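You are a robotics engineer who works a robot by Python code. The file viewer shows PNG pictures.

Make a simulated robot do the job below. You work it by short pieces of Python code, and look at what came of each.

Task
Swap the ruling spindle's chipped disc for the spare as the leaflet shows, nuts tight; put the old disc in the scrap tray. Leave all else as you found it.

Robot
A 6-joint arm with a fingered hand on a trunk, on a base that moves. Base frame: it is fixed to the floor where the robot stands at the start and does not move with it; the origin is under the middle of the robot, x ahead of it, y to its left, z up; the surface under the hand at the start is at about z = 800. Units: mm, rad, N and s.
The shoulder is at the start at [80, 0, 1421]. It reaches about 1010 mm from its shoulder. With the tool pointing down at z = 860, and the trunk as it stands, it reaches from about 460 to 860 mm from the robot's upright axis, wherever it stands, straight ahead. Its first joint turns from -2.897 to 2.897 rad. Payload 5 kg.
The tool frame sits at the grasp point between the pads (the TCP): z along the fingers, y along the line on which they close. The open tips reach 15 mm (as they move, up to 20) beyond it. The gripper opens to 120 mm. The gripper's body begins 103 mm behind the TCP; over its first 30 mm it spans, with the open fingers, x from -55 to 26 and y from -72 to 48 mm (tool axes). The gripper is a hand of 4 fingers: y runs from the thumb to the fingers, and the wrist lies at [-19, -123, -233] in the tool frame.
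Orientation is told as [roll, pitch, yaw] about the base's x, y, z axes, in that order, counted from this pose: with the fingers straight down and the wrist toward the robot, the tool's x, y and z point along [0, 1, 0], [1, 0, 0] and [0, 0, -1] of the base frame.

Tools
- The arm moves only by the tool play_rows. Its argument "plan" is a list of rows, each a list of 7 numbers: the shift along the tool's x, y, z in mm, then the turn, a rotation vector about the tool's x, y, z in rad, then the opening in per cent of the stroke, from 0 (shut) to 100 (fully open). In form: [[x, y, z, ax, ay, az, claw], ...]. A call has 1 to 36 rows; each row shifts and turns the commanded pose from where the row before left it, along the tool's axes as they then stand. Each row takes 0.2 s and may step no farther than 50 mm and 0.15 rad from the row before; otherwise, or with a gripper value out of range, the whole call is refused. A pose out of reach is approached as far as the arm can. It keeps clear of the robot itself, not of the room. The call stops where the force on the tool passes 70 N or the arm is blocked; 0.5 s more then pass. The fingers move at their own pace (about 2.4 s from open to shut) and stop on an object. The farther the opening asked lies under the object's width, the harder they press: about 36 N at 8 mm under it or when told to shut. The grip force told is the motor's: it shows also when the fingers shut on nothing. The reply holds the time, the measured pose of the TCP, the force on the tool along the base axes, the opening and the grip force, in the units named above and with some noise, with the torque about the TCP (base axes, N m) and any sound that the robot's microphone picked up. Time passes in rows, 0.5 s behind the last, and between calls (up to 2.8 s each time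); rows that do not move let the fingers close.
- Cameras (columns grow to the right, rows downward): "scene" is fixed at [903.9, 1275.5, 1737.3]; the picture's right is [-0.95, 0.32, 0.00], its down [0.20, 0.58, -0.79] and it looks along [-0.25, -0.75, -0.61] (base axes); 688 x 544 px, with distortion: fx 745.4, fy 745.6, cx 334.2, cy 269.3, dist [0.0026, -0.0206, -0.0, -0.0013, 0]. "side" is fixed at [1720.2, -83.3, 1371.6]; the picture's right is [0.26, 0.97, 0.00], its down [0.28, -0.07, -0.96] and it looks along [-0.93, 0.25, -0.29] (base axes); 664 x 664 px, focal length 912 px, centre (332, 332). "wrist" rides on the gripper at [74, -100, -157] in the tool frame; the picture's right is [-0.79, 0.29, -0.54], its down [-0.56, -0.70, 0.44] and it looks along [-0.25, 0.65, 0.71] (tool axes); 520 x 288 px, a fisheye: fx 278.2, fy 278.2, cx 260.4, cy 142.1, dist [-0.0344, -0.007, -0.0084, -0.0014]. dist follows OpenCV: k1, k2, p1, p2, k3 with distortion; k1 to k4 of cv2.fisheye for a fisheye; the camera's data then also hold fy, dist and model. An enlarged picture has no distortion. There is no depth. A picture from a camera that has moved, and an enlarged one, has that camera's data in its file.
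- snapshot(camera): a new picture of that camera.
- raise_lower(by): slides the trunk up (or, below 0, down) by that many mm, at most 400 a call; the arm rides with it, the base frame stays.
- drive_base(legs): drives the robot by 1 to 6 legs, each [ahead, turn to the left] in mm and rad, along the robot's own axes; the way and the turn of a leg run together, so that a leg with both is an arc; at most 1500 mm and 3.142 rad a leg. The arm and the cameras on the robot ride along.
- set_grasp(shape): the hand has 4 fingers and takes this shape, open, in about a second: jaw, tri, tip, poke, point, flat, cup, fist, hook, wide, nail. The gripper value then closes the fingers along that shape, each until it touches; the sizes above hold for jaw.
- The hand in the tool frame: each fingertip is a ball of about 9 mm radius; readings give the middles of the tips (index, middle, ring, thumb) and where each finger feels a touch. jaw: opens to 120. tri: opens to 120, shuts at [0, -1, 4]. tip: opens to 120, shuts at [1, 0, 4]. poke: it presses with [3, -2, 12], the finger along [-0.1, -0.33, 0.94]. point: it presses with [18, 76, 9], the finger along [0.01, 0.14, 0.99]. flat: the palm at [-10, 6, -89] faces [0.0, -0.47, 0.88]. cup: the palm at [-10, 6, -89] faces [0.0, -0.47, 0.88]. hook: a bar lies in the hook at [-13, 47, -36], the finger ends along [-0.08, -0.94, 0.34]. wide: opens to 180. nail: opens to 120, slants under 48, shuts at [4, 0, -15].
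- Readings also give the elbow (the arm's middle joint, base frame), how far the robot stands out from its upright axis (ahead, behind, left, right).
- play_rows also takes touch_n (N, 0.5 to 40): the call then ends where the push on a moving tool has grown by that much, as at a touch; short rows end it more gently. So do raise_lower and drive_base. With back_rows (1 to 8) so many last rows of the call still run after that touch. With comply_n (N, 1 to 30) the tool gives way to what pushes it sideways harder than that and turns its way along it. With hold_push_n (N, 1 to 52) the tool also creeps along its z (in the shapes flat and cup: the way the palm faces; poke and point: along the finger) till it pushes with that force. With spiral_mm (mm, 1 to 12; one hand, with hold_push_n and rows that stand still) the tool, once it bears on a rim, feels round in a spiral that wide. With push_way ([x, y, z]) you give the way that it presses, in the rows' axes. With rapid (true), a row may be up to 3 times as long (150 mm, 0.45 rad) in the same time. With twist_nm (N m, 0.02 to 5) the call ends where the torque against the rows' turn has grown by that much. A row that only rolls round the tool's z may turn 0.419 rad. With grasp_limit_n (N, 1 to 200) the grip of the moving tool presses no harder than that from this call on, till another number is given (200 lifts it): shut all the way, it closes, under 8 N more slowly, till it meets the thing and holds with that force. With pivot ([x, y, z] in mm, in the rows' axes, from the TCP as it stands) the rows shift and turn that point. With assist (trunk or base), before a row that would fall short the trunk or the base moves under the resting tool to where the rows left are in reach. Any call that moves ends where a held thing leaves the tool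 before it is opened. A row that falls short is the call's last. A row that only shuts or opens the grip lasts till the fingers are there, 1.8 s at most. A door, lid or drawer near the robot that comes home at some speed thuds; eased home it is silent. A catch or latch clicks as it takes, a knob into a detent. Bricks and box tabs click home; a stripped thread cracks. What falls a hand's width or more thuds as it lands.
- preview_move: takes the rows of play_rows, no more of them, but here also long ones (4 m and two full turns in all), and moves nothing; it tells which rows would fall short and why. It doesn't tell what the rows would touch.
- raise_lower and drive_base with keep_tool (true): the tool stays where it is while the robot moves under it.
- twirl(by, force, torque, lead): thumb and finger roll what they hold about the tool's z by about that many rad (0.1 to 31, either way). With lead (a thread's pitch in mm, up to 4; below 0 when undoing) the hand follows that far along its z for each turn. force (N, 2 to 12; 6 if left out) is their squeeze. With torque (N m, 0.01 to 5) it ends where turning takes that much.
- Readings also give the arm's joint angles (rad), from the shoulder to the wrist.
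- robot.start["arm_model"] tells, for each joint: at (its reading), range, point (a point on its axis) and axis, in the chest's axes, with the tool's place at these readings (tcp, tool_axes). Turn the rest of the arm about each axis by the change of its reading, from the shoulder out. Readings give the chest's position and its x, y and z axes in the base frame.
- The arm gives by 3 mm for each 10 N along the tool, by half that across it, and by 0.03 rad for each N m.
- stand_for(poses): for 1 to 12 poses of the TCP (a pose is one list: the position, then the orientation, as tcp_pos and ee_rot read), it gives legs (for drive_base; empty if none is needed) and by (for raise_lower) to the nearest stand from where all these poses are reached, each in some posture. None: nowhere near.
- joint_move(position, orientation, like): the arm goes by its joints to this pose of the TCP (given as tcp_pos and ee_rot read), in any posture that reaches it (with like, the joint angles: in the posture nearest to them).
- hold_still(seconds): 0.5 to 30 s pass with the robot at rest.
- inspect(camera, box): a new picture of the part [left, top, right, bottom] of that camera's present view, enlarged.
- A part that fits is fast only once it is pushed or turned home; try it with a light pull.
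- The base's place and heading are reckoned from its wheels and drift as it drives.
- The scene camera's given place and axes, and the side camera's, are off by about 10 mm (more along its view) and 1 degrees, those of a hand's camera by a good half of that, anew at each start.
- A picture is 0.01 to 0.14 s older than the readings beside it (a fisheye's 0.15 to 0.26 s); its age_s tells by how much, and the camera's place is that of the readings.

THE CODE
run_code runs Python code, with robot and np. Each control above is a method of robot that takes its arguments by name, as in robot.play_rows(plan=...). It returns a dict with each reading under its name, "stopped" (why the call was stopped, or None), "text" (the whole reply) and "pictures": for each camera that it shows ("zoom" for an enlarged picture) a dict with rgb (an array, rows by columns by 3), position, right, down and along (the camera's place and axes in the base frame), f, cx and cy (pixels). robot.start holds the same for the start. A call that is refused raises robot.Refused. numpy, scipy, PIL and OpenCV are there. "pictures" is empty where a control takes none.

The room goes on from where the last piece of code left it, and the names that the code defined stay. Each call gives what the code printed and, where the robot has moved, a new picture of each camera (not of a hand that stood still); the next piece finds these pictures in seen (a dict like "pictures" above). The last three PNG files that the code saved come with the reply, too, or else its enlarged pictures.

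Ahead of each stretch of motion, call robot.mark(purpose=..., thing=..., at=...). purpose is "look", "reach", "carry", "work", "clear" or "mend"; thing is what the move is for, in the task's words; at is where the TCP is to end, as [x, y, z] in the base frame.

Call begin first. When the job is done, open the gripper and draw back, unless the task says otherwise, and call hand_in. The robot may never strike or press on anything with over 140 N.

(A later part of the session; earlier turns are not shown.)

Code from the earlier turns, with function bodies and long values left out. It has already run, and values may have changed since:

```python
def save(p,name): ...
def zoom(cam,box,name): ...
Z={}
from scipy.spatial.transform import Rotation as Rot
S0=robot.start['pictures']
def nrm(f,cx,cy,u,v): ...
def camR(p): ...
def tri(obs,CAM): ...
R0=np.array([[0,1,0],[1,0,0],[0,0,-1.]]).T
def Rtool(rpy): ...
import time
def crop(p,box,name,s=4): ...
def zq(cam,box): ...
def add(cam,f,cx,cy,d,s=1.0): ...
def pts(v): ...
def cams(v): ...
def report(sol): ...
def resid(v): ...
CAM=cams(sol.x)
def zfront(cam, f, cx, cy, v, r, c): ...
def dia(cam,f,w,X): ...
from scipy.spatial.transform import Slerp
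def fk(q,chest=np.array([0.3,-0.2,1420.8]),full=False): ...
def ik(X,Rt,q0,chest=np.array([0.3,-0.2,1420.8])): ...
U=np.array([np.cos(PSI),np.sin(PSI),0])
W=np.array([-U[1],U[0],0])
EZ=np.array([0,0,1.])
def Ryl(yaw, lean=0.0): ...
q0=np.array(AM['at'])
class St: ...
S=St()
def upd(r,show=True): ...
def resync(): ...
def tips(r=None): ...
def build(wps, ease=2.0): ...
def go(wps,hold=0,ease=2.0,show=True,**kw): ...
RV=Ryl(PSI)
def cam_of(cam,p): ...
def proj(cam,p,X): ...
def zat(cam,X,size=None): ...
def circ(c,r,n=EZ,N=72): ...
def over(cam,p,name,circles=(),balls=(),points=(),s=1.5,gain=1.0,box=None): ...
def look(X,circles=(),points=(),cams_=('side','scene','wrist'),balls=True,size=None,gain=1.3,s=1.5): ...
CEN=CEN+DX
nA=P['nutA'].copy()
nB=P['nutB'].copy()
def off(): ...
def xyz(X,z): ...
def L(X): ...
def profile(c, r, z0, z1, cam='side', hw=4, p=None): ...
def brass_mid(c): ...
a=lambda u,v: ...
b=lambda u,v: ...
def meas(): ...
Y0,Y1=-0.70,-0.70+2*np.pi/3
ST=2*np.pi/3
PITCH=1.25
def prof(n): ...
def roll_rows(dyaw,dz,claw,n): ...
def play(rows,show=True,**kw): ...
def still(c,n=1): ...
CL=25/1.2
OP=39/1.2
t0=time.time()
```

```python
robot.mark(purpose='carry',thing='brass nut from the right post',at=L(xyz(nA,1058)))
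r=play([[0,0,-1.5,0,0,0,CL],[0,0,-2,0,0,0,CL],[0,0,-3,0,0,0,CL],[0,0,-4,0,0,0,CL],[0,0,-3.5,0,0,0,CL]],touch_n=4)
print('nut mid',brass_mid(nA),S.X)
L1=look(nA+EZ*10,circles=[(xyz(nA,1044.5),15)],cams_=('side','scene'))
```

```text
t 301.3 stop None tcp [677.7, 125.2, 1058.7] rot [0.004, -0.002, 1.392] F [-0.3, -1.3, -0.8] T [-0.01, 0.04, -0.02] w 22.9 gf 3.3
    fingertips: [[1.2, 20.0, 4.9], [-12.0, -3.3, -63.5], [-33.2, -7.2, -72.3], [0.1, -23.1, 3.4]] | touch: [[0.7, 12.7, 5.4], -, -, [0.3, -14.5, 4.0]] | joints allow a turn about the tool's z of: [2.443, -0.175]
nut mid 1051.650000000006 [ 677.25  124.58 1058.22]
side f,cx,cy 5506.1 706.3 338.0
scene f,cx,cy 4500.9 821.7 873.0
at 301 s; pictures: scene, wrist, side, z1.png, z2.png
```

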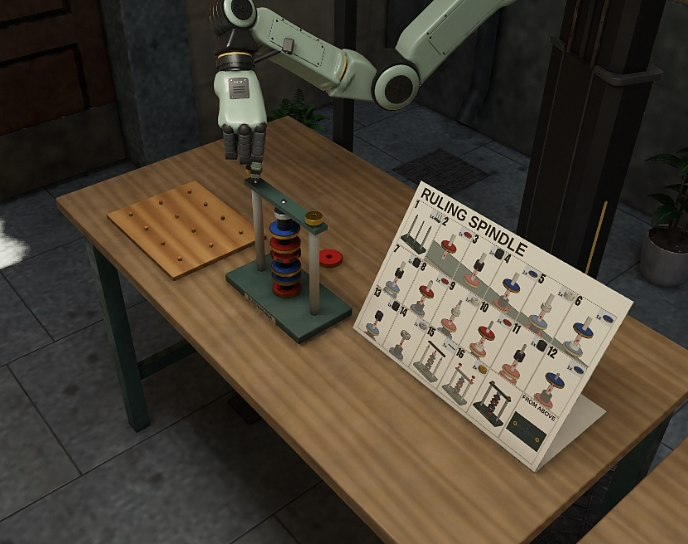

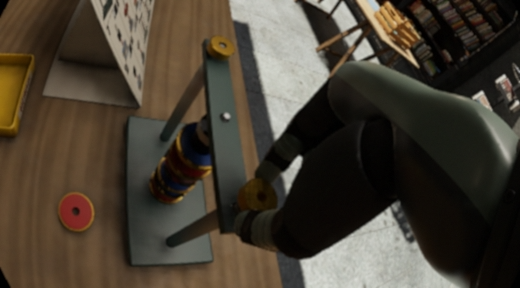

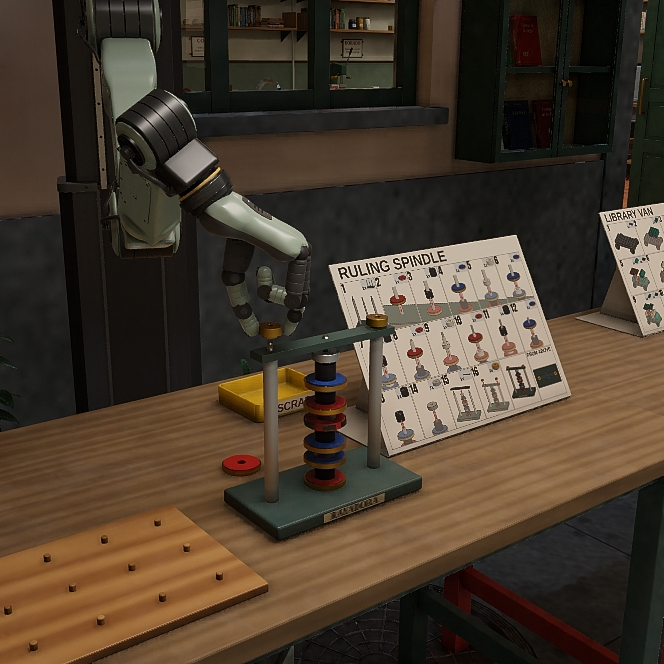

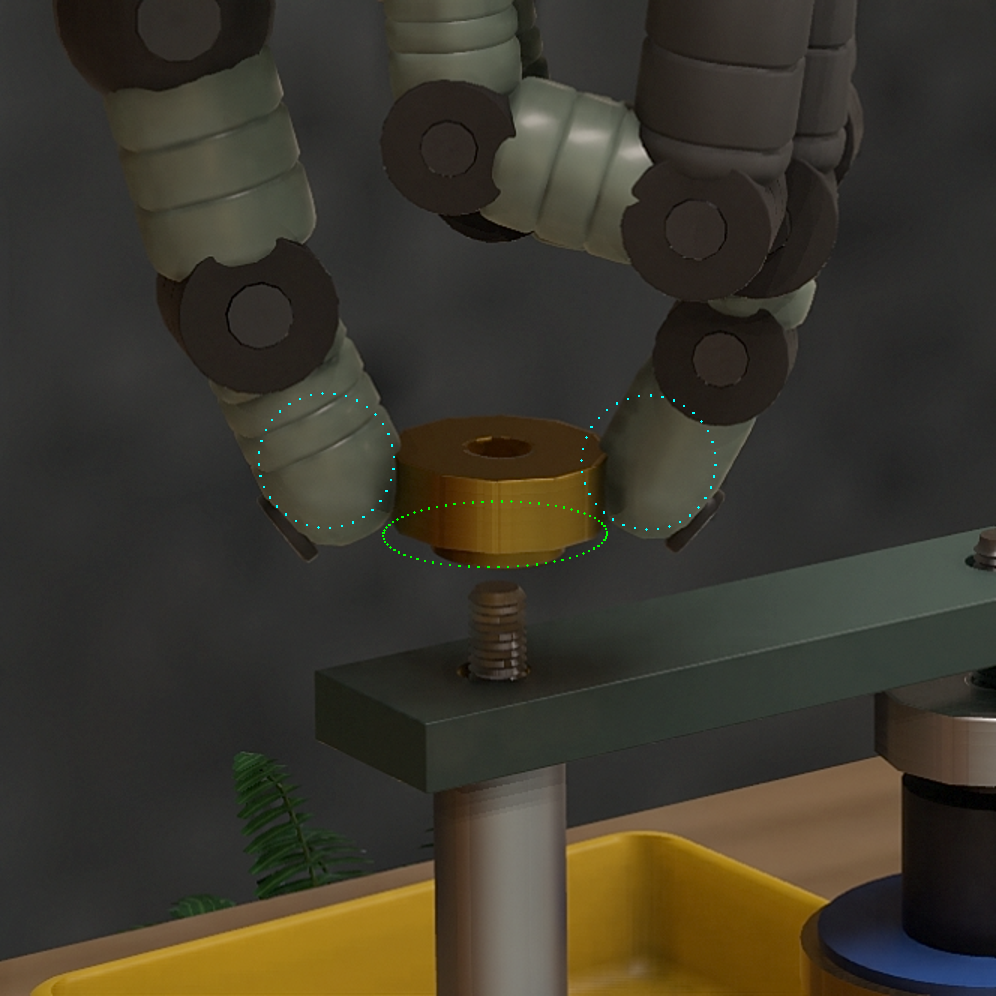

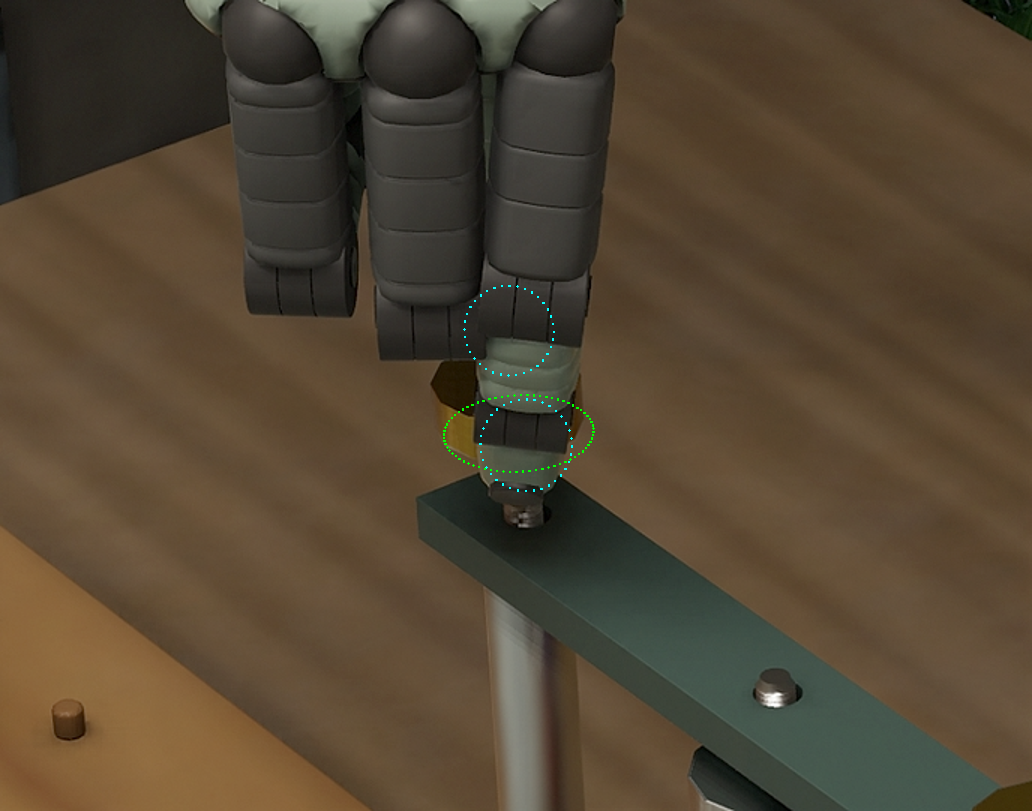

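```python
def unproj(cam,p,u,v,z):
    C,R=cam_of(cam,p); d=R.T@np.array([(u-p['cx'])/p['f'],(v-p['cy'])/p['f'],1]); return C+d*(z-C[2])/d[2]
def uw(X): return np.array([X@U,X@W])
def UW(u,w,z=0): return u*U+w*W+z*EZ
for n,(u,v) in dict(c1=(57,197),c2=(288,117),c3=(688,352)).items(): X=unproj('scene',S0['scene'],u,v,800.5); print('table',X,uw(X))
for n,(u,v) in dict(b1=(385,71),b2=(299,461),b3=(27,207),b4=(670,288)).items(): X=unproj('scene',Z['sc_board'],u,v,811); print('board',X,uw(X))
SPOT=dict(nutA=UW(540,-250),nutB=UW(540,-185),silver=UW(540,-315),bar=UW(462,-260))
sp=SPOT['nutA']; CL=18/1.2; S.open=CL
robot.mark(purpose='carry',thing='brass nut from the right post',at=L(xyz(sp,817)))
r=go([dict(X=xyz(nA,1068),b=8,v=14),dict(X=xyz(0.35*nA+.65*sp,1050),R=Ryl(.95),b=70),dict(X=xyz(sp,880),R=RV,b=60),dict(X=xyz(sp,824),v=22)])
r=go([dict(X=xyz(sp,813),v=3)],ease=0,touch_n=1.5)
L1=look(xyz(sp,815),cams_=('side','scene'))
```

```text
table [1060.86 -306.54  800.5 ] [ 869.44 -680.78]
table [ 439.89 -547.72  800.5 ] [ 203.33 -672.43]
table [ -8.52 562.59 800.5 ] [202.34 525.01]
board [ 744.16 -267.73  811.  ] [ 590.19 -526.43]
board [846.59  85.02 811.  ] [ 817.03 -237.51]
board [ 955.73 -182.46  811.  ] [ 818.29 -526.4 ]
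board [637.06  -4.6  811.  ] [ 589.18 -242.34]
t 304.6 stop None tcp [594.6, -28.3, 823.7] rot [0.004, 0.002, 0.381] F [0.7, -0.8, -0.5] T [0.03, 0.0, -0.02] w 22.4 gf 8.3
    fingertips: [[1.2, 20.0, 4.9], [-11.5, -3.0, -69.1], [-33.6, -5.2, -77.7], [0.1, -23.1, 3.4]] | touch: [[0.4, 13.9, 4.9], -, -, [1.0, -14.3, 3.3]] | joints allow a turn about the tool's z of: [2.443, -2.443]
    rows 15 cmd [594.3  -30.09 824.  ] meas-cmd [ 0.3   1.79 -0.3 ] drot [ 2.97  3.35 -2.  ]
t 306.1 stop stopped in row 4: the force on the tool changed by as much as was asked; the commanded pose now lies on the row's line, as far along as the tool got tcp [594.0, -31.0, 814.7] rot [0.003, 0.0, 0.381] F [0.8, -0.5, 0.4] T [-0.01, 0.0, -0.02] w 22.0 gf 8.1
    fingertips: [[1.2, 20.0, 4.9], [-11.5, -3.0, -69.1], [-33.6, -5.2, -77.7], [0.1, -23.1, 3.4]] | touch: [[1.1, 14.1, 6.1], -, -, [1.0, -15.9, 3.5]] | joints allow a turn about the tool's z of: [2.618, -2.443] | stopped in row 4: the force on the tool changed by as much as was asked; the commanded pose now lies on the row's line, as far along as the tool got
    rows 4 cmd [594.  -31.  814.7] meas-cmd [0. 0. 0.] drot [0. 0. 0.]
side f,cx,cy 5506.1 1460.8 -621.7
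scene f,cx,cy 4500.9 658.8 553.2
at 306 s; pictures: scene, wrist, side, z1.png, z2.png
```

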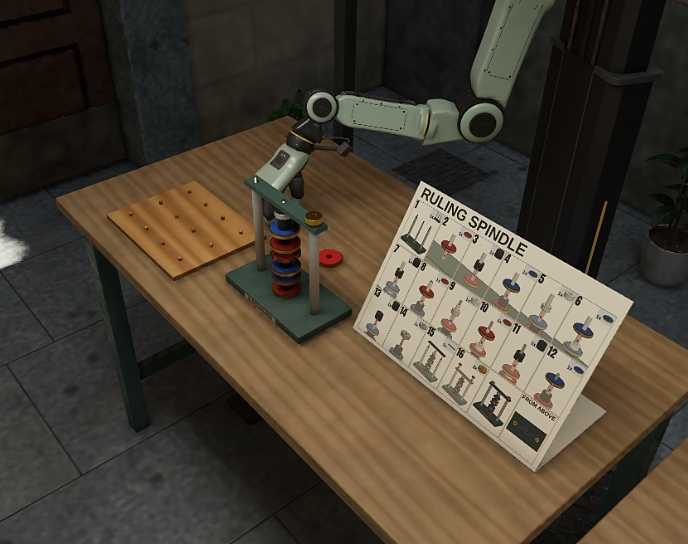

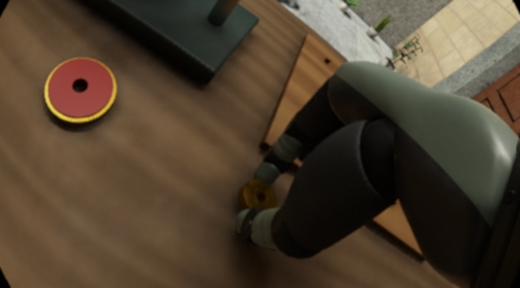

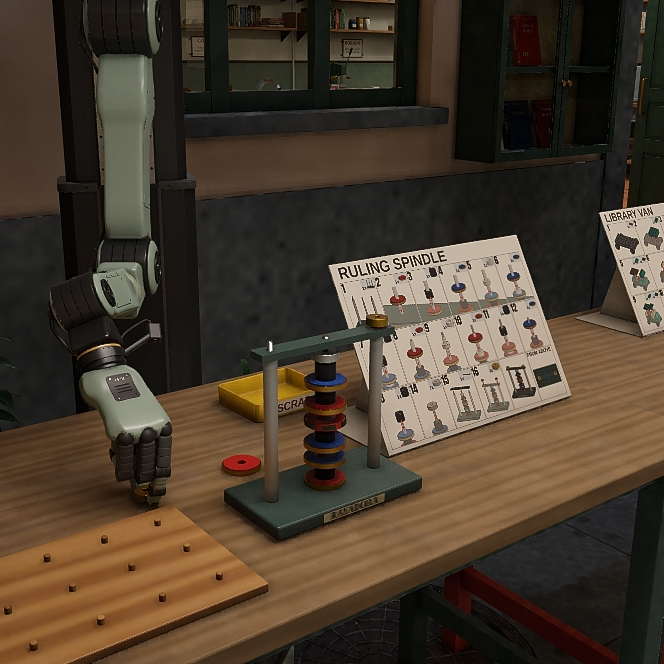

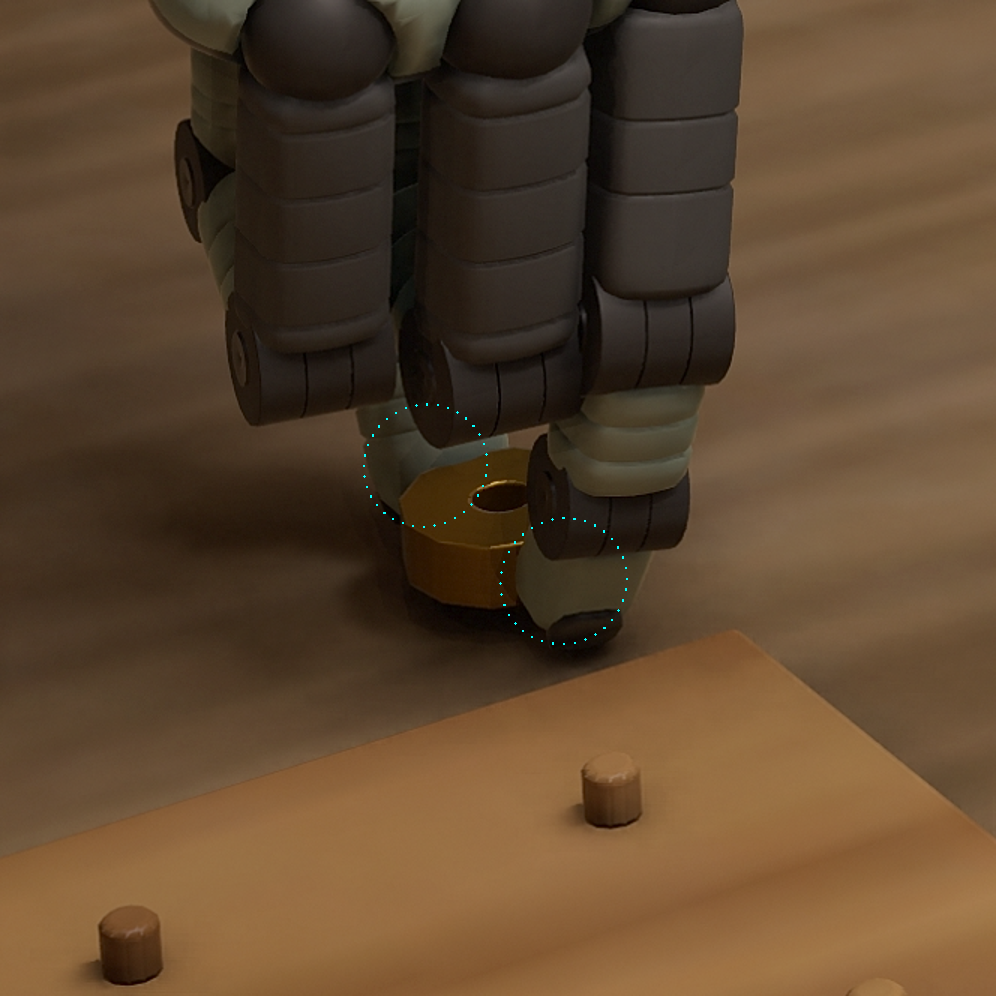

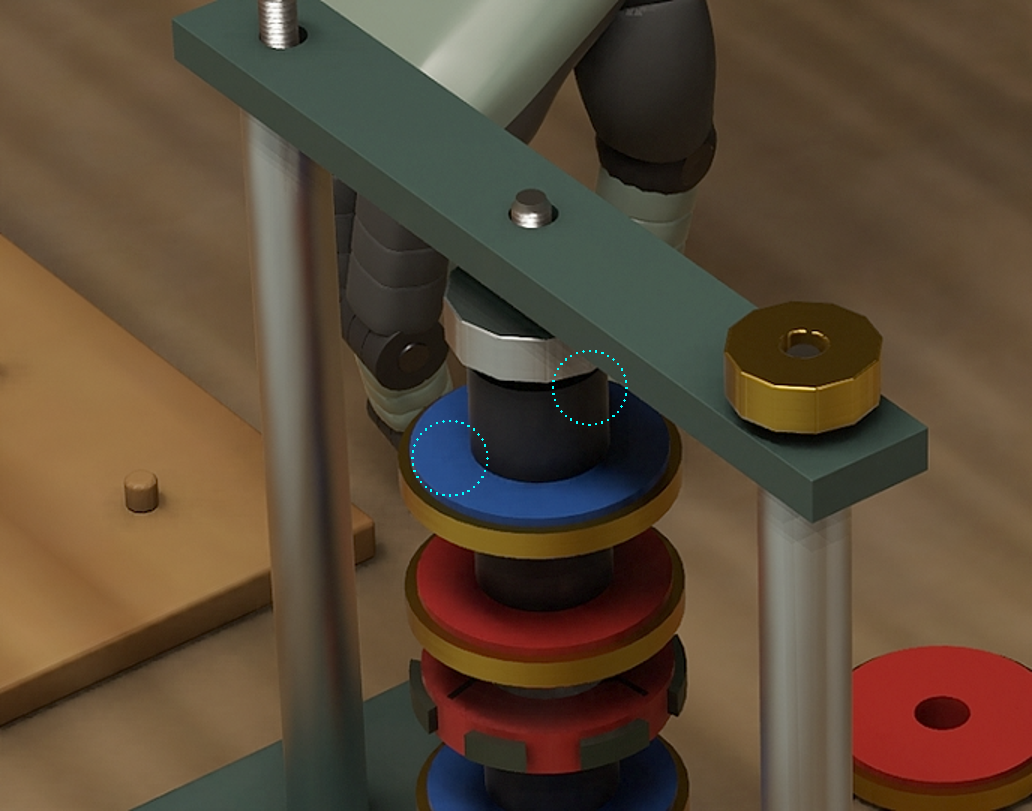

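```python
def restop(Xs,Rs):
    # after a stop the commanded pose lies on the path: take the nearest point of it
    Xs=np.array(Xs); best=None; Xm=.5*(S.Xm+meas()[2])
    for i in range(len(Xs)-1):
        sl=Slerp([0,1],Rot.from_matrix([Rs[i],Rs[i+1]])); ts=np.linspace(0,1,41); rr=sl(ts)
        xx=Xs[i]+ts[:,None]*(Xs[i+1]-Xs[i])
        d=np.sum((xx-Xm)**2,1)+(150*(rr*Rot.from_matrix(S.Rm).inv()).magnitude())**2; j=np.argmin(d)
        if best is None or d[j]<best[0]: best=(d[j],xx[j],rr[j].as_matrix())
    S.X,S.R=best[1].copy(),best[2].copy()
def play(rows,show=True,**kw):
    Xs=[S.X.copy()]; Rs=[S.R.copy()]
    for w in rows:
        Xs.append(Xs[-1]+Rs[-1]@np.array(w[:3])); Rs.append(Rs[-1]@Rot.from_rotvec(w[3:6]).as_matrix())
    r=upd(robot.play_rows(plan=[[float(v) for v in w] for w in rows],**kw),show); S.open=rows[-1][6]
    if kw.get('hold_push_n') or kw.get('comply_n'): resync()
    elif r['stopped']: restop(Xs,Rs)
    else: S.X=Xs[-1]; S.R=Rs[-1]
    if show: print('    rows',len(rows),'cmd',S.X,'meas-cmd',S.Xm-S.X,'fk-cmd',meas()[2]-S.X,'drot',Rot.from_matrix(S.Rm@S.R.T).as_rotvec()*1000)
    return r
def go(wps,pre=(),post=(),hold=0,ease=2.0,show=True,**kw):
    o=S.open
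    if len(pre): S.open=pre[-1][6]
    rows,Xk,Rk=build(wps,ease); S.open=o
    rows=list(pre)+rows+list(post); rows+=[[0,0,0,0,0,0,rows[-1][6]]]*hold
    assert len(rows)<=36,len(rows)
    return play(rows,show,**kw)
S.X=xyz(sp,814.7); S.R=RV
Y0=-0.62
robot.mark(purpose='clear',thing='brass nut from the right post',at=L(xyz(sp,850)))
r=play(still(OP))
robot.mark(purpose='reach',thing='brass nut on the left post',at=L(xyz(nB,1040.6)))
r=go([dict(X=xyz(sp,870),b=30,v=25),dict(X=[597,10,1075],R=Ryl(0),b=90),dict(X=xyz(nB,1085),R=Ryl(Y0),b=35),dict(X=xyz(nB,1040.6),v=14)])
L1=look(nB,circles=[(nB,15)])
```

```text
t 307.8 stop None tcp [594.2, -31.0, 814.5] rot [0.003, 0.0, 0.381] F [0.0, 1.0, 0.5] T [0.03, 0.01, -0.01] w 39.2 gf 0.1
    mean force: [-0.03, -0.02, 0.05] | fingertips: [[0.5, 29.4, 4.1], [-10.9, -4.2, -56.3], [-33.4, -8.1, -66.2], [0.9, -29.9, 4.1]] | joints allow a turn about the tool's z of: [2.618, -2.443]
    rows 1 cmd [594.3  -30.09 814.7 ] meas-cmd [-0.1  -0.91 -0.2 ] fk-cmd [ 0.9  -0.57  2.27] drot [ 2.78  1.12 -2.  ]
t 312.3 stop None tcp [614.4, 283.0, 1041.3] rot [0.004, 0.0, -0.617] F [-0.1, 0.2, 0.1] T [0.0, 0.01, -0.03] w 38.7 gf 0.0
    fingertips: [[0.5, 29.4, 4.1], [-11.8, -4.3, -55.7], [-33.4, -8.1, -66.2], [0.9, -29.9, 4.1]] | joints allow a turn about the tool's z of: [0.175, -2.443]
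    rows 21 cmd [ 613.76  282.16 1040.6 ] meas-cmd [0.64 0.84 0.7 ] fk-cmd [0.65 1.13 1.96] drot [ 3.26 -2.32  3.  ]
side f,cx,cy 5506.1 60.4 422.5
scene f,cx,cy 4497.6 465.6 595.1
wrist f,cx,cy 1006.8 248.9 26.8
at 312 s; pictures: scene, wrist, side, z1.png, z2.png, z3.png
```

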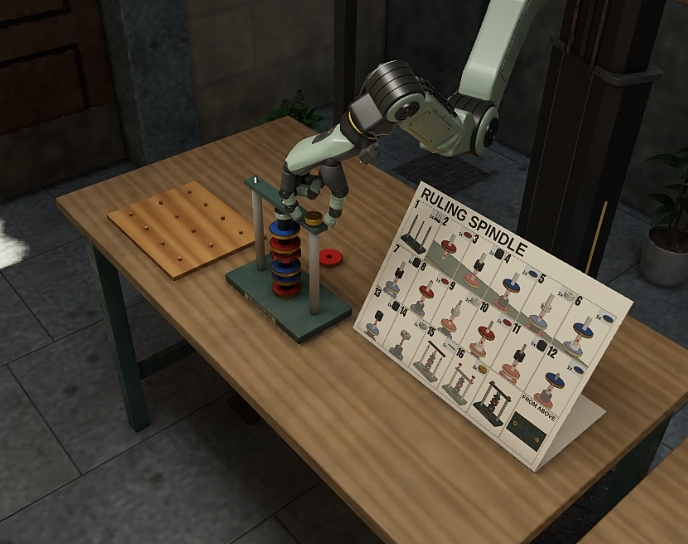

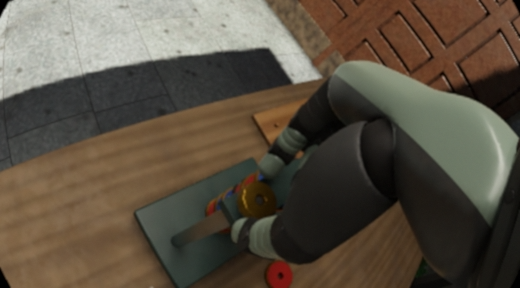

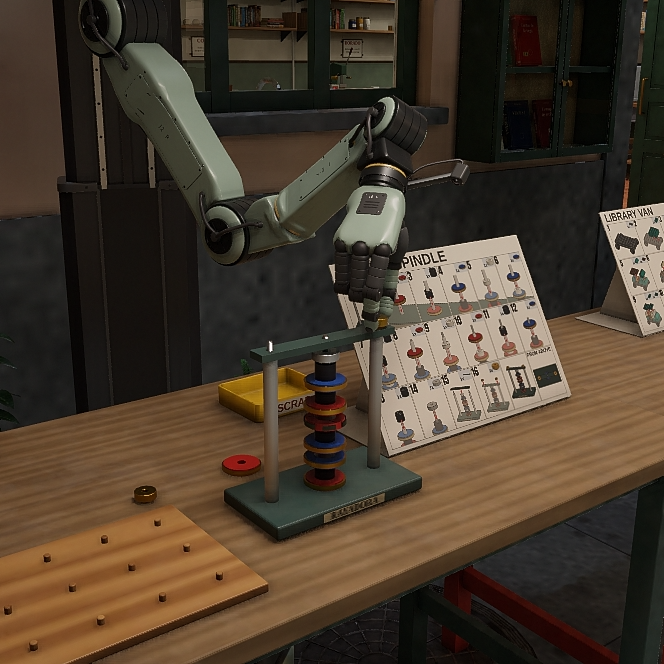

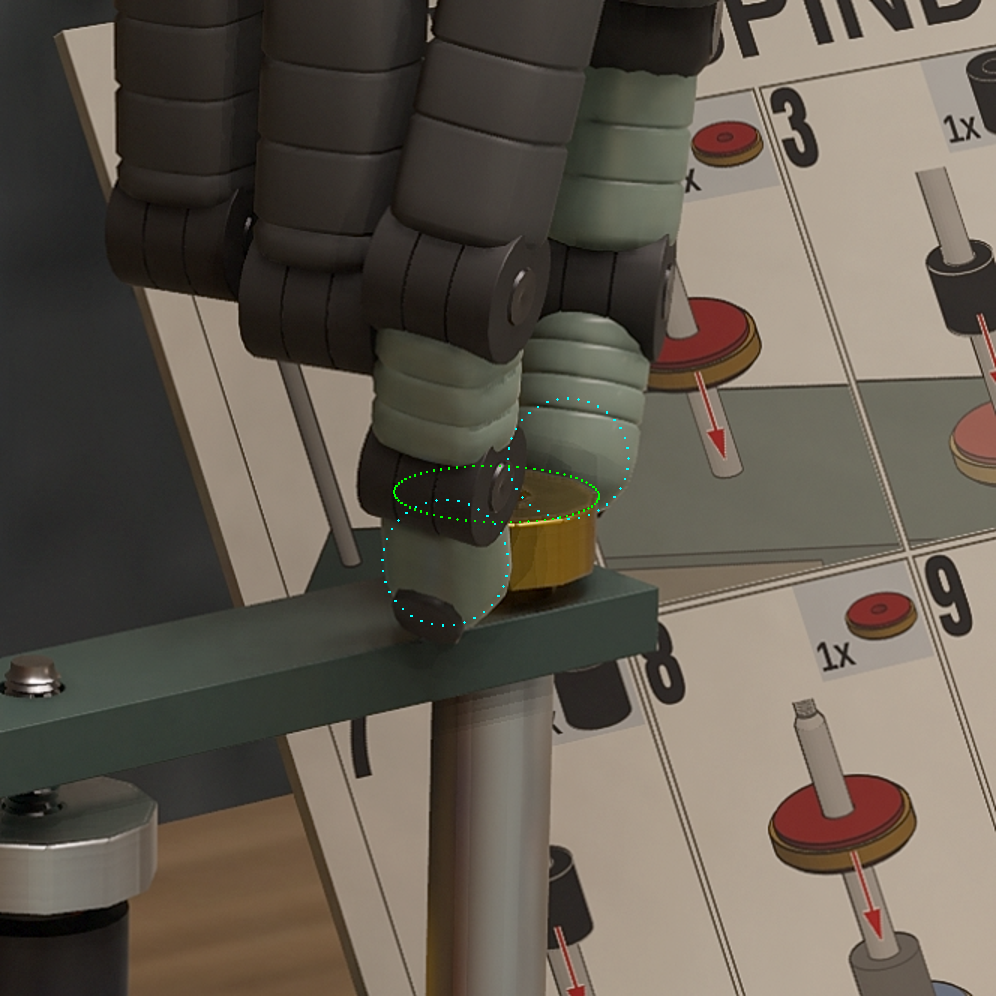

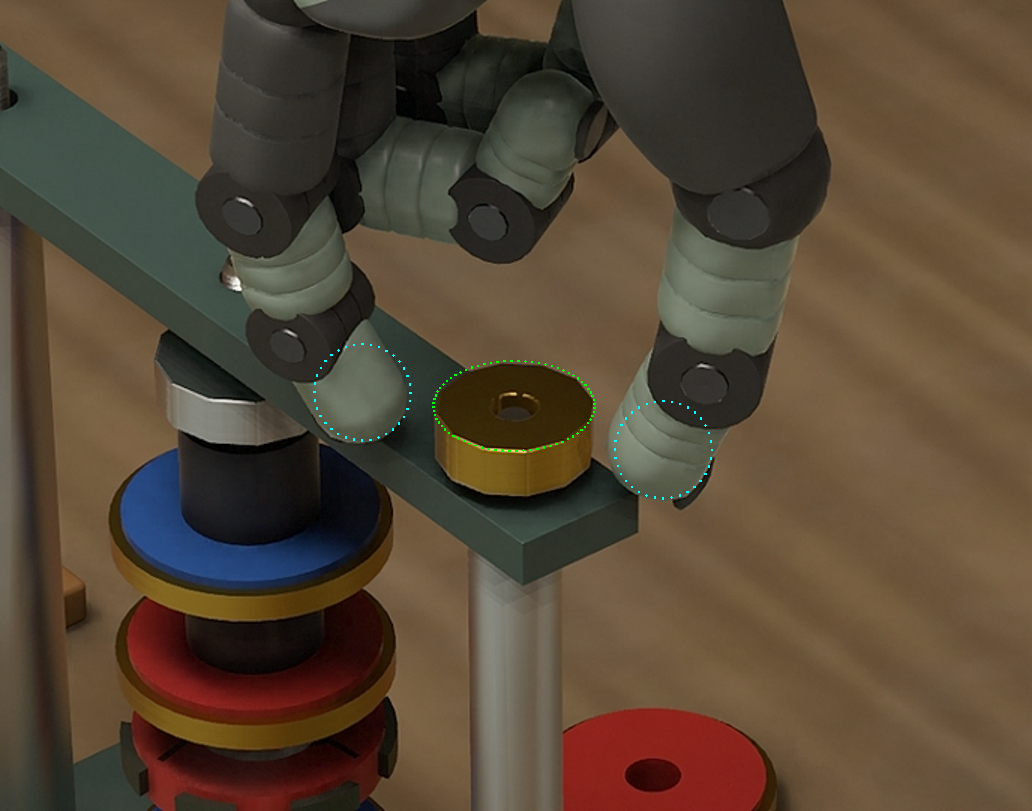

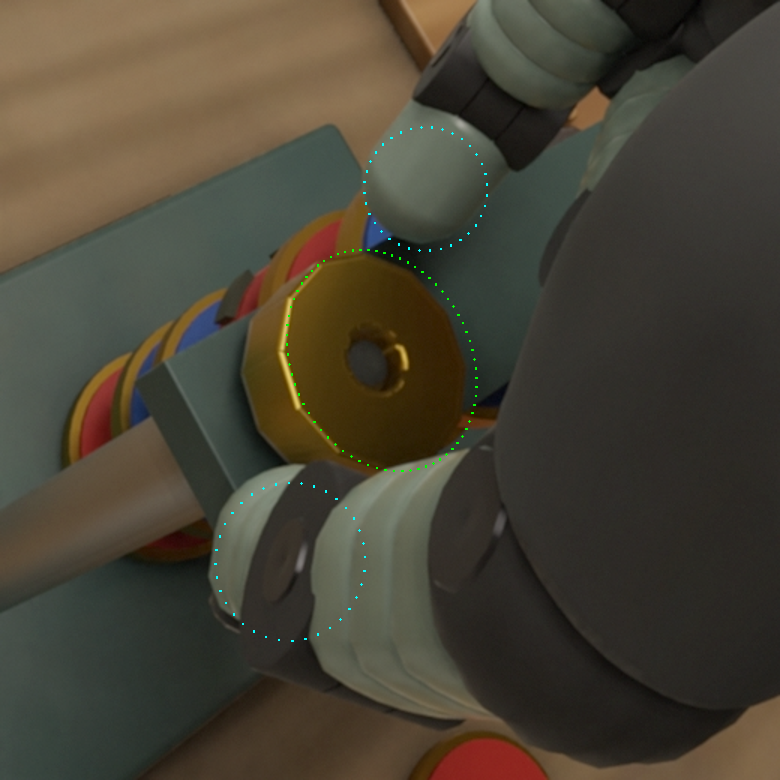

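```python
S.X[2]+=1.4
robot.mark(purpose='work',thing='brass nut on the left post',at=L(xyz(nB,1045)))
r=play([[0,0,1.3,0,0,0,OP]]+still(CL)+roll_rows(.08,0,CL,2),grasp_limit_n=25)
r=play(roll_rows(.10,0,CL,2))
r=play(roll_rows(.15,0,CL,2))
L1=look(nB,circles=[(nB,15)],cams_=('scene',))
```

```text
t 314.3 stop None tcp [614.5, 282.9, 1040.5] rot [0.004, -0.002, -0.542] F [1.0, 2.8, -0.6] T [0.01, 0.0, 0.02] w 23.5 gf 25.5
    fingertips: [[2.2, 18.9, 4.0], [-11.3, -3.8, -68.8], [-33.0, -5.4, -76.6], [0.8, -22.2, 2.5]] | touch: [[0.2, 14.1, 3.9], -, -, [-1.1, -15.3, 2.9]] | joints allow a turn about the tool's z of: [0.175, -2.443]
    rows 4 cmd [ 613.76  282.16 1040.7 ] meas-cmd [ 0.74  0.74 -0.2 ] fk-cmd [-0.26  0.35 -0.85] drot [ 2.4  -3.77 -2.  ]
t 315.2 stop None tcp [613.8, 281.6, 1041.5] rot [0.001, -0.003, -0.444] F [-2.5, 1.1, 0.1] T [-0.02, -0.02, -0.01] w 23.1 gf 23.3
    fingertips: [[4.0, 19.0, 5.5], [-10.6, -1.8, -68.3], [-32.9, -4.6, -76.9], [0.8, -22.2, 2.5]] | touch: [[1.5, 14.3, 5.6], -, -, [-0.9, -14.9, 2.0]] | joints allow a turn about the tool's z of: [0.349, -2.269]
    rows 2 cmd [ 613.76  282.16 1040.7 ] meas-cmd [ 0.04 -0.56  0.8 ] fk-cmd [-0.68  1.49 -0.07] drot [-0.38 -3.14 -4.  ]
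t 316.0 stop None tcp [613.8, 283.1, 1040.4] rot [0.006, -0.004, -0.293] F [-0.1, 3.0, 0.0] T [0.04, -0.02, -0.01] w 23.3 gf 23.7
    fingertips: [[0.9, 19.4, 4.2], [-10.6, -1.8, -68.3], [-32.9, -4.6, -76.9], [0.8, -22.2, 2.5]] | touch: [[-1.1, 12.5, 3.7], -, -, [-1.2, -15.2, 3.1]] | joints allow a turn about the tool's z of: [0.524, -2.094]
    rows 2 cmd [ 613.76  282.16 1040.7 ] meas-cmd [ 0.04  0.94 -0.3 ] fk-cmd [-0.55  2.95 -0.98] drot [ 4.6  -5.56 -2.99]
scene f,cx,cy 4497.6 465.6 595.1
at 316 s; pictures: scene, wrist, side, z1.png
```

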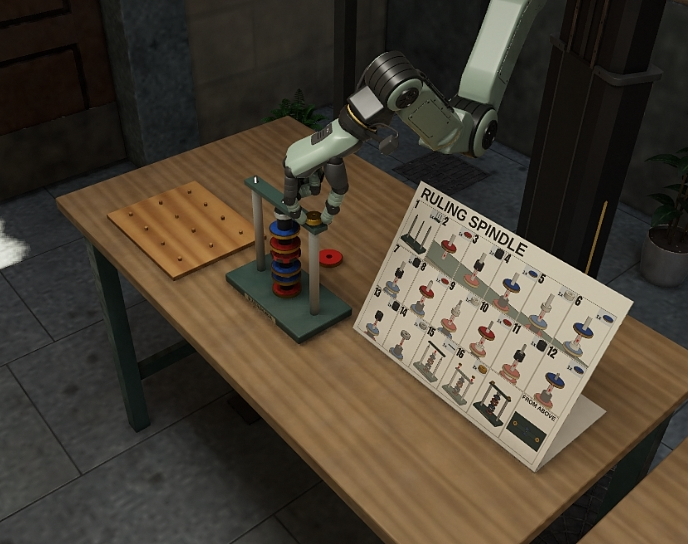

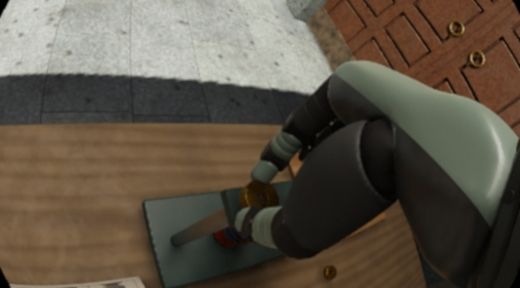

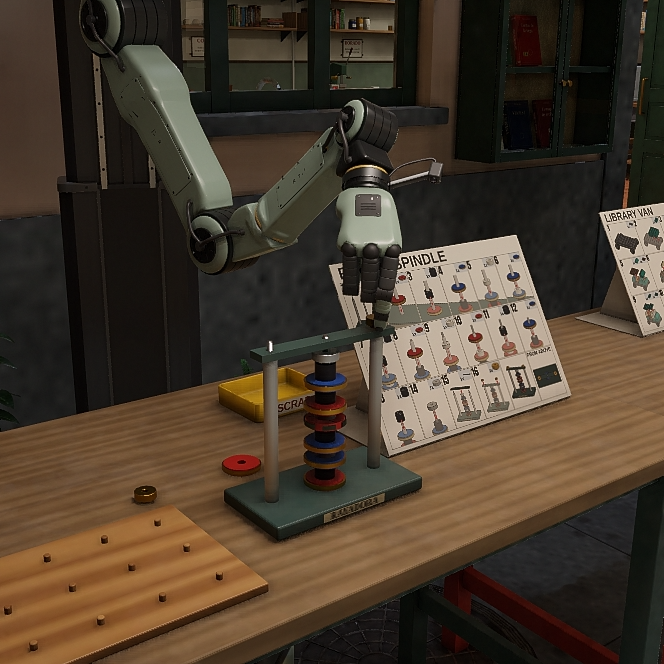

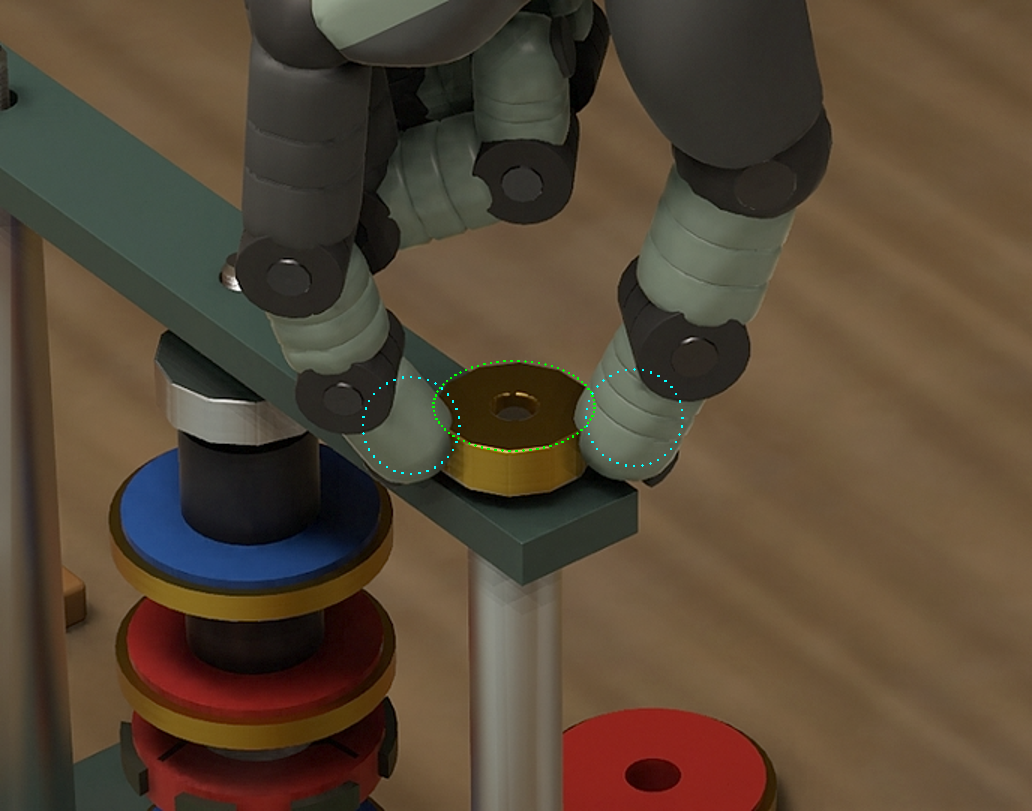

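```python
def yaw(): return float(np.arctan2(S.R[1,1],S.R[0,1]))
def brief(r): return f"t {r['t']} stop {r['stopped']} F {r['contact_force']} T {r['torque']} gf {r['gripper_force']} z {S.X[2]:.1f} d {S.Xm-S.X} {meas()[2]-S.X} "+' '.join(l for l in r['text'].split('\n') if l.startswith(('sound','touch','heard')))
def undo(op,cl,n=1,dz=PITCH/3,fix=np.zeros(3),**kw):
    back=roll_rows(-ST,0,op,8)
    if np.any(fix):
        R=S.R.copy()
        for w,k in zip(back,prof(8)):
            w[:3]=list(R.T@(fix*k)); R=R@Rot.from_rotvec(w[3:6]).as_matrix()
    return play(still(op)+back+still(cl)+roll_rows(ST,dz,cl,9),show=False,**kw)
r=play(roll_rows(ST-.33,PITCH/3,CL,8),grasp_limit_n=8,show=False); print(brief(r),'mid',round(brass_mid(nB),2))
for i in range(10):
    r=undo(OP,CL,fix=np.array([0,0,-.2 if i<5 else 0])); m=brass_mid(nB); print(i+2,brief(r),'mid',round(m,2))
    if r['stopped'] or np.linalg.norm(r['contact_force'])>7: break
L1=look(nB,circles=[(nB,15)],cams_=('side',))
```

```text
t 317.9 stop None F [-8.1, 0.5, 0.6] T [0.05, 0.04, -0.01] gf 7.7 z 1041.1 d [-3.46  0.94  0.38] [-3.66  2.    2.05] touch: [[0.6, 13.7, 5.0], -, -, [-0.6, -16.3, 3.1]] mid 1034.85
2 t 324.3 stop None F [-5.3, 0.4, 0.1] T [0.0, 0.0, -0.02] gf 7.6 z 1041.3 d [-1.56 -0.16  1.17] [-2.31  1.43  2.5 ] touch: [[1.7, 13.9, 4.3], -, -, [0.1, -16.2, 3.9]] mid 1035.25
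3 t 331.1 stop None F [-4.2, 0.7, 0.5] T [0.02, 0.04, 0.0] gf 7.8 z 1041.5 d [-1.06 -0.56  2.55] [-3.22  0.92  2.28] touch: [[0.9, 12.9, 5.1], -, -, [1.6, -14.9, 3.1]] mid 1035.75
4 t 337.7 stop None F [-3.0, 0.2, 0.4] T [-0.03, 0.01, -0.01] gf 8.1 z 1041.8 d [-0.86 -0.46  2.73] [-0.26 -0.64  0.86] touch: [[1.3, 12.8, 5.0], -, -, [2.3, -16.5, 3.7]] mid 1036.05
5 t 344.0 stop None F [-3.2, 0.8, 0.6] T [-0.03, 0.02, -0.03] gf 8.8 z 1042.0 d [-1.06 -0.96  2.62] [-0.43 -0.22  1.16] touch: [[1.1, 14.0, 5.5], -, -, [2.1, -15.5, 3.4]] mid 1036.45
6 t 350.3 stop None F [-5.1, 0.7, -0.1] T [0.03, 0.03, -0.03] gf 8.3 z 1042.2 d [-1.26 -0.16  2.3 ] [-1.14  0.48  1.21] touch: [[0.4, 12.9, 5.0], -, -, [0.3, -16.0, 3.8]] mid 1036.85
7 t 357.2 stop None F [-4.9, 0.8, -0.3] T [0.0, 0.01, -0.03] gf 8.2 z 1042.6 d [-1.86 -0.76  3.68] [-0.73  0.46  1.5 ] touch: [[2.6, 14.8, 5.6], -, -, [0.6, -15.4, 3.0]] mid 1037.25
8 t 363.9 stop None F [-5.2, 0.0, -0.2] T [-0.02, 0.01, -0.06] gf 7.6 z 1043.0 d [-1.66 -0.76  3.17] [-0.66 -0.03  0.37] touch: [[1.2, 12.9, 4.5], -, -, [2.4, -15.0, 3.4]] mid 1037.75
9 t 370.4 stop None F [-3.9, 0.1, -0.5] T [-0.02, 0.0, 0.01] gf 7.5 z 1043.5 d [-1.06  0.24  2.15] [-0.4   0.16  1.45] touch: [[1.0, 13.3, 5.5], -, -, [3.2, -16.4, 3.7]] mid 1038.15
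10 t 376.5 stop None F [-4.7, -0.1, 0.7] T [0.03, 0.03, 0.0] gf 7.7 z 1043.9 d [-2.46 -0.26  2.33] [-1.09 -0.7   1.07] touch: [[-0.2, 13.4, 4.0], -, -, [2.8, -14.9, 3.0]] mid 1038.55
11 t 383.2 stop None F [-5.1, 0.9, 0.1] T [-0.02, 0.05, -0.03] gf 8.2 z 1044.3 d [-1.26  0.44  2.72] [-1.    0.18  1.24] touch: [[-0.5, 13.8, 4.5], -, -, [0.5, -16.0, 4.8]] mid 1038.95
side f,cx,cy 5506.1 60.4 422.5
at 383 s; pictures: scene, wrist, side, z1.png
```

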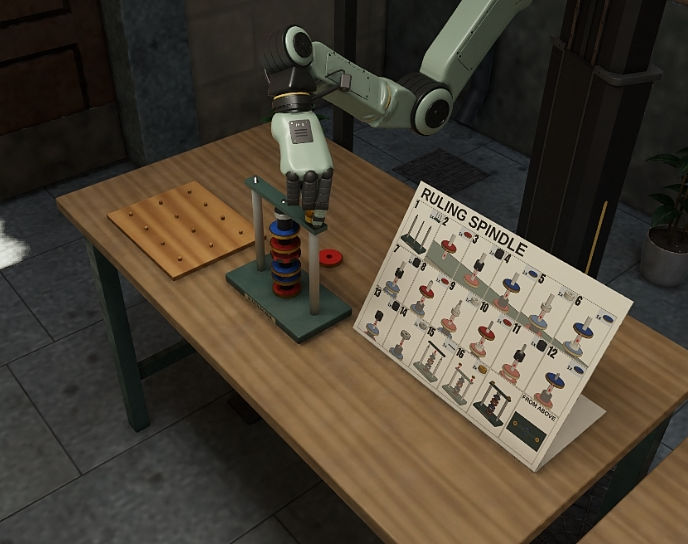

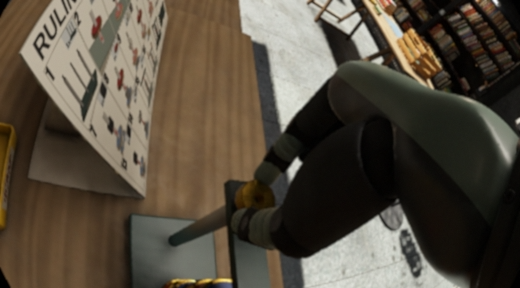

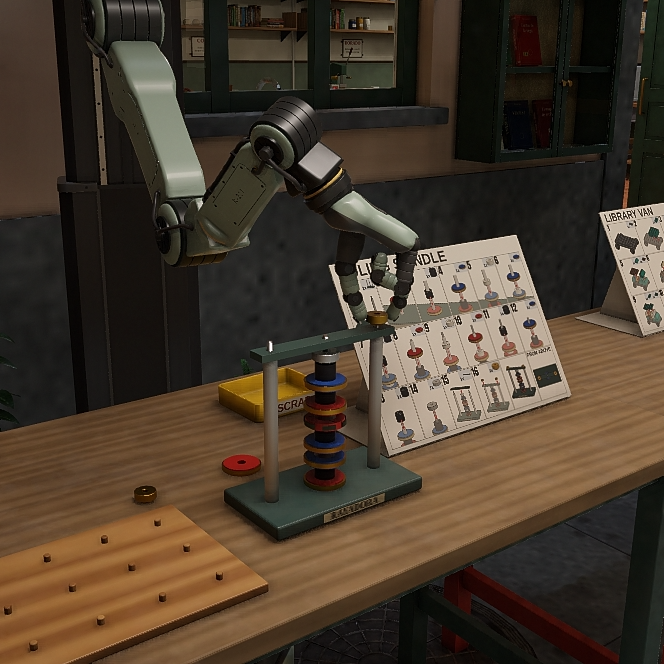

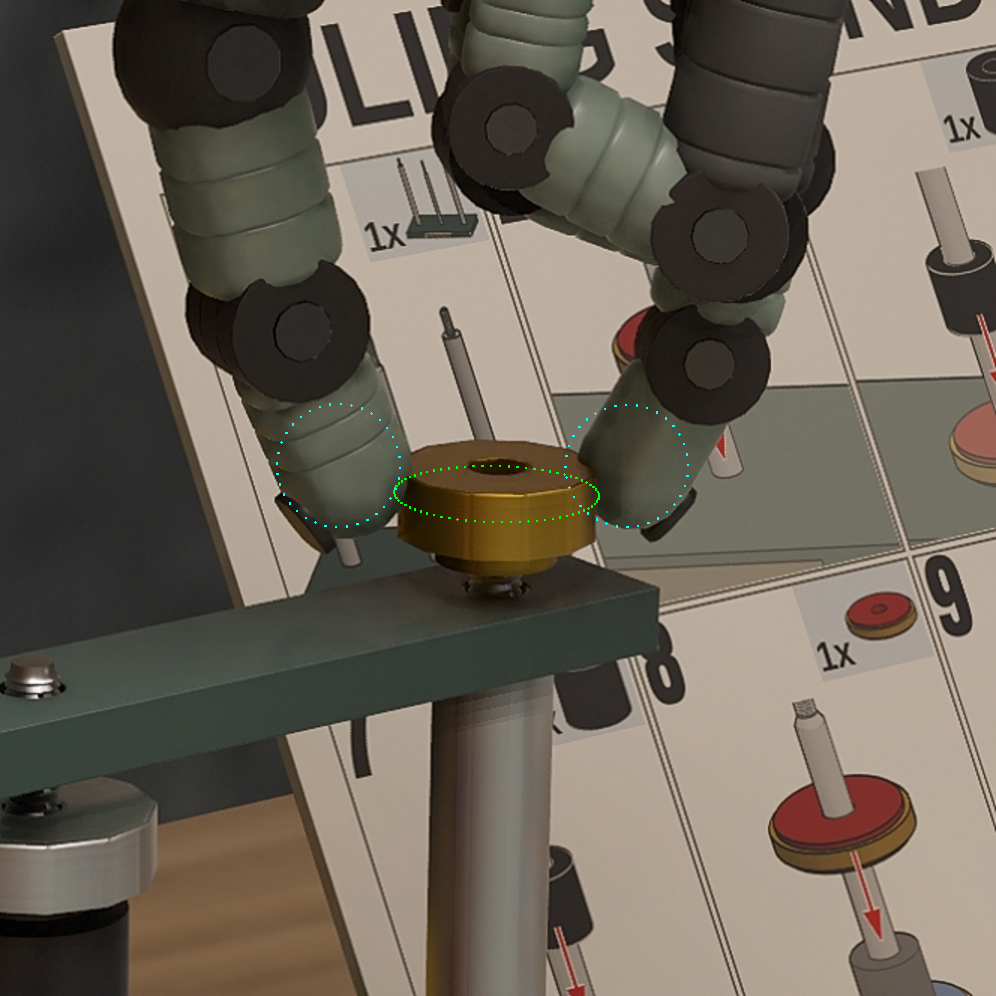

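```python
def est(k=.5):
    F=np.array(S.r['contact_force']); Ft=S.R.T@F
    give=S.R@(Ft*np.array([.15,.15,.3])) if np.linalg.norm(F)>1.5 else 0
    e=.5*(S.Xm+meas()[2])-give-S.X; S.X=S.X+k*e; return e
PC=np.array([-1.2,0,0])   # where a pinched thing settles, tool frame
def arc(c,z1,y1,claw,n):
    # roll to yaw y1 about the upright axis through c, ending at height z1; any offset is taken out on the way
    y0=yaw(); X=S.X.copy(); R=S.R.copy(); p0=X+R@PC; p1=xyz(c,z1); E=Rot.from_matrix(R@Ryl(y0).T).as_rotvec(); rows=[]
    for s in np.cumsum(prof(n)):
        Rn=Rot.from_rotvec(E*(1-s)).as_matrix()@Ryl(y0+(y1-y0)*s); Xn=p0+(p1-p0)*s-Rn@PC
        rows.append([*(R.T@(Xn-X)),*Rot.from_matrix(R.T@Rn).as_rotvec(),claw]); X,R=Xn,Rn
    return rows,X,R
def stroke(c,z0,z1,ya,yb,op,cl,nb=8,nf=9,**kw):
    X0,R0_=S.X.copy(),S.R.copy()
    b,S.X,S.R=arc(c,z0,ya,op,nb); f,_,_=arc(c,z1,yb,cl,nf); S.X,S.R=X0,R0_
    return play(still(op)+b+still(cl)+f,show=False,**kw)
S.X[2]+=1.8
Y1=Y0+ST
try:
    r=stroke(nB,1043.4,1043.8,Y0,Y1,OP,CL)
except robot.Refused as e: print('refused',e)
print(brief(r),'mid',round(brass_mid(nB),2),est())
robot.mark(purpose='carry',thing='brass nut from the left post',at=L(xyz(nB,1058)))
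r=play([[0,0,-1.5,0,0,0,CL],[0,0,-2,0,0,0,CL],[0,0,-3,0,0,0,CL],[0,0,-4,0,0,0,CL],[0,0,-4,0,0,0,CL]],touch_n=4)
print('nut mid',brass_mid(nB),S.X)
L1=look(nB+EZ*10,circles=[(nB,15)],cams_=('side','scene'))
```

```text
t 389.6 stop None F [-3.6, 0.4, -0.3] T [0.02, 0.04, -0.03] gf 8.5 z 1043.8 d [-2.77  1.53  1.7 ] [-1.42  0.92 -0.48] touch: [[0.2, 12.7, 5.2], -, -, [0.8, -16.1, 3.7]] mid 1039.35 [-1.56  1.16  0.7 ]
t 390.8 stop stopped in row 3: the force on the tool changed by as much as was asked; the commanded pose now lies on the row's line, as far along as the tool got tcp [609.4, 283.6, 1045.6] rot [0.0, -0.001, 1.477] F [-5.5, 0.2, -0.8] T [0.08, 0.04, -0.05] w 24.0 gf 8.5
    fingertips: [[1.5, 19.9, 4.9], [-10.9, -2.1, -69.2], [-32.9, -4.7, -77.5], [1.4, -22.5, 2.8]] | touch: [[0.4, 13.2, 4.9], -, -, [-0.4, -15.4, 2.9]] | joints allow a turn about the tool's z of: [2.269, -0.349] | stopped in row 3: the force on the tool changed by as much as was asked; the commanded pose now lies on the row's line, as far along as the tool got
    rows 5 cmd [ 611.79  282.85 1044.64] meas-cmd [-2.39  0.75  0.96] fk-cmd [-0.44  0.16 -0.94] drot [ 1.   -0.09  2.6 ]
nut mid 1039.350000000003 [ 611.79  282.85 1044.64]
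side f,cx,cy 5506.1 60.4 470.8
scene f,cx,cy 4497.6 465.6 625.4
at 391 s; pictures: scene, wrist, side, z1.png, z2.png
```

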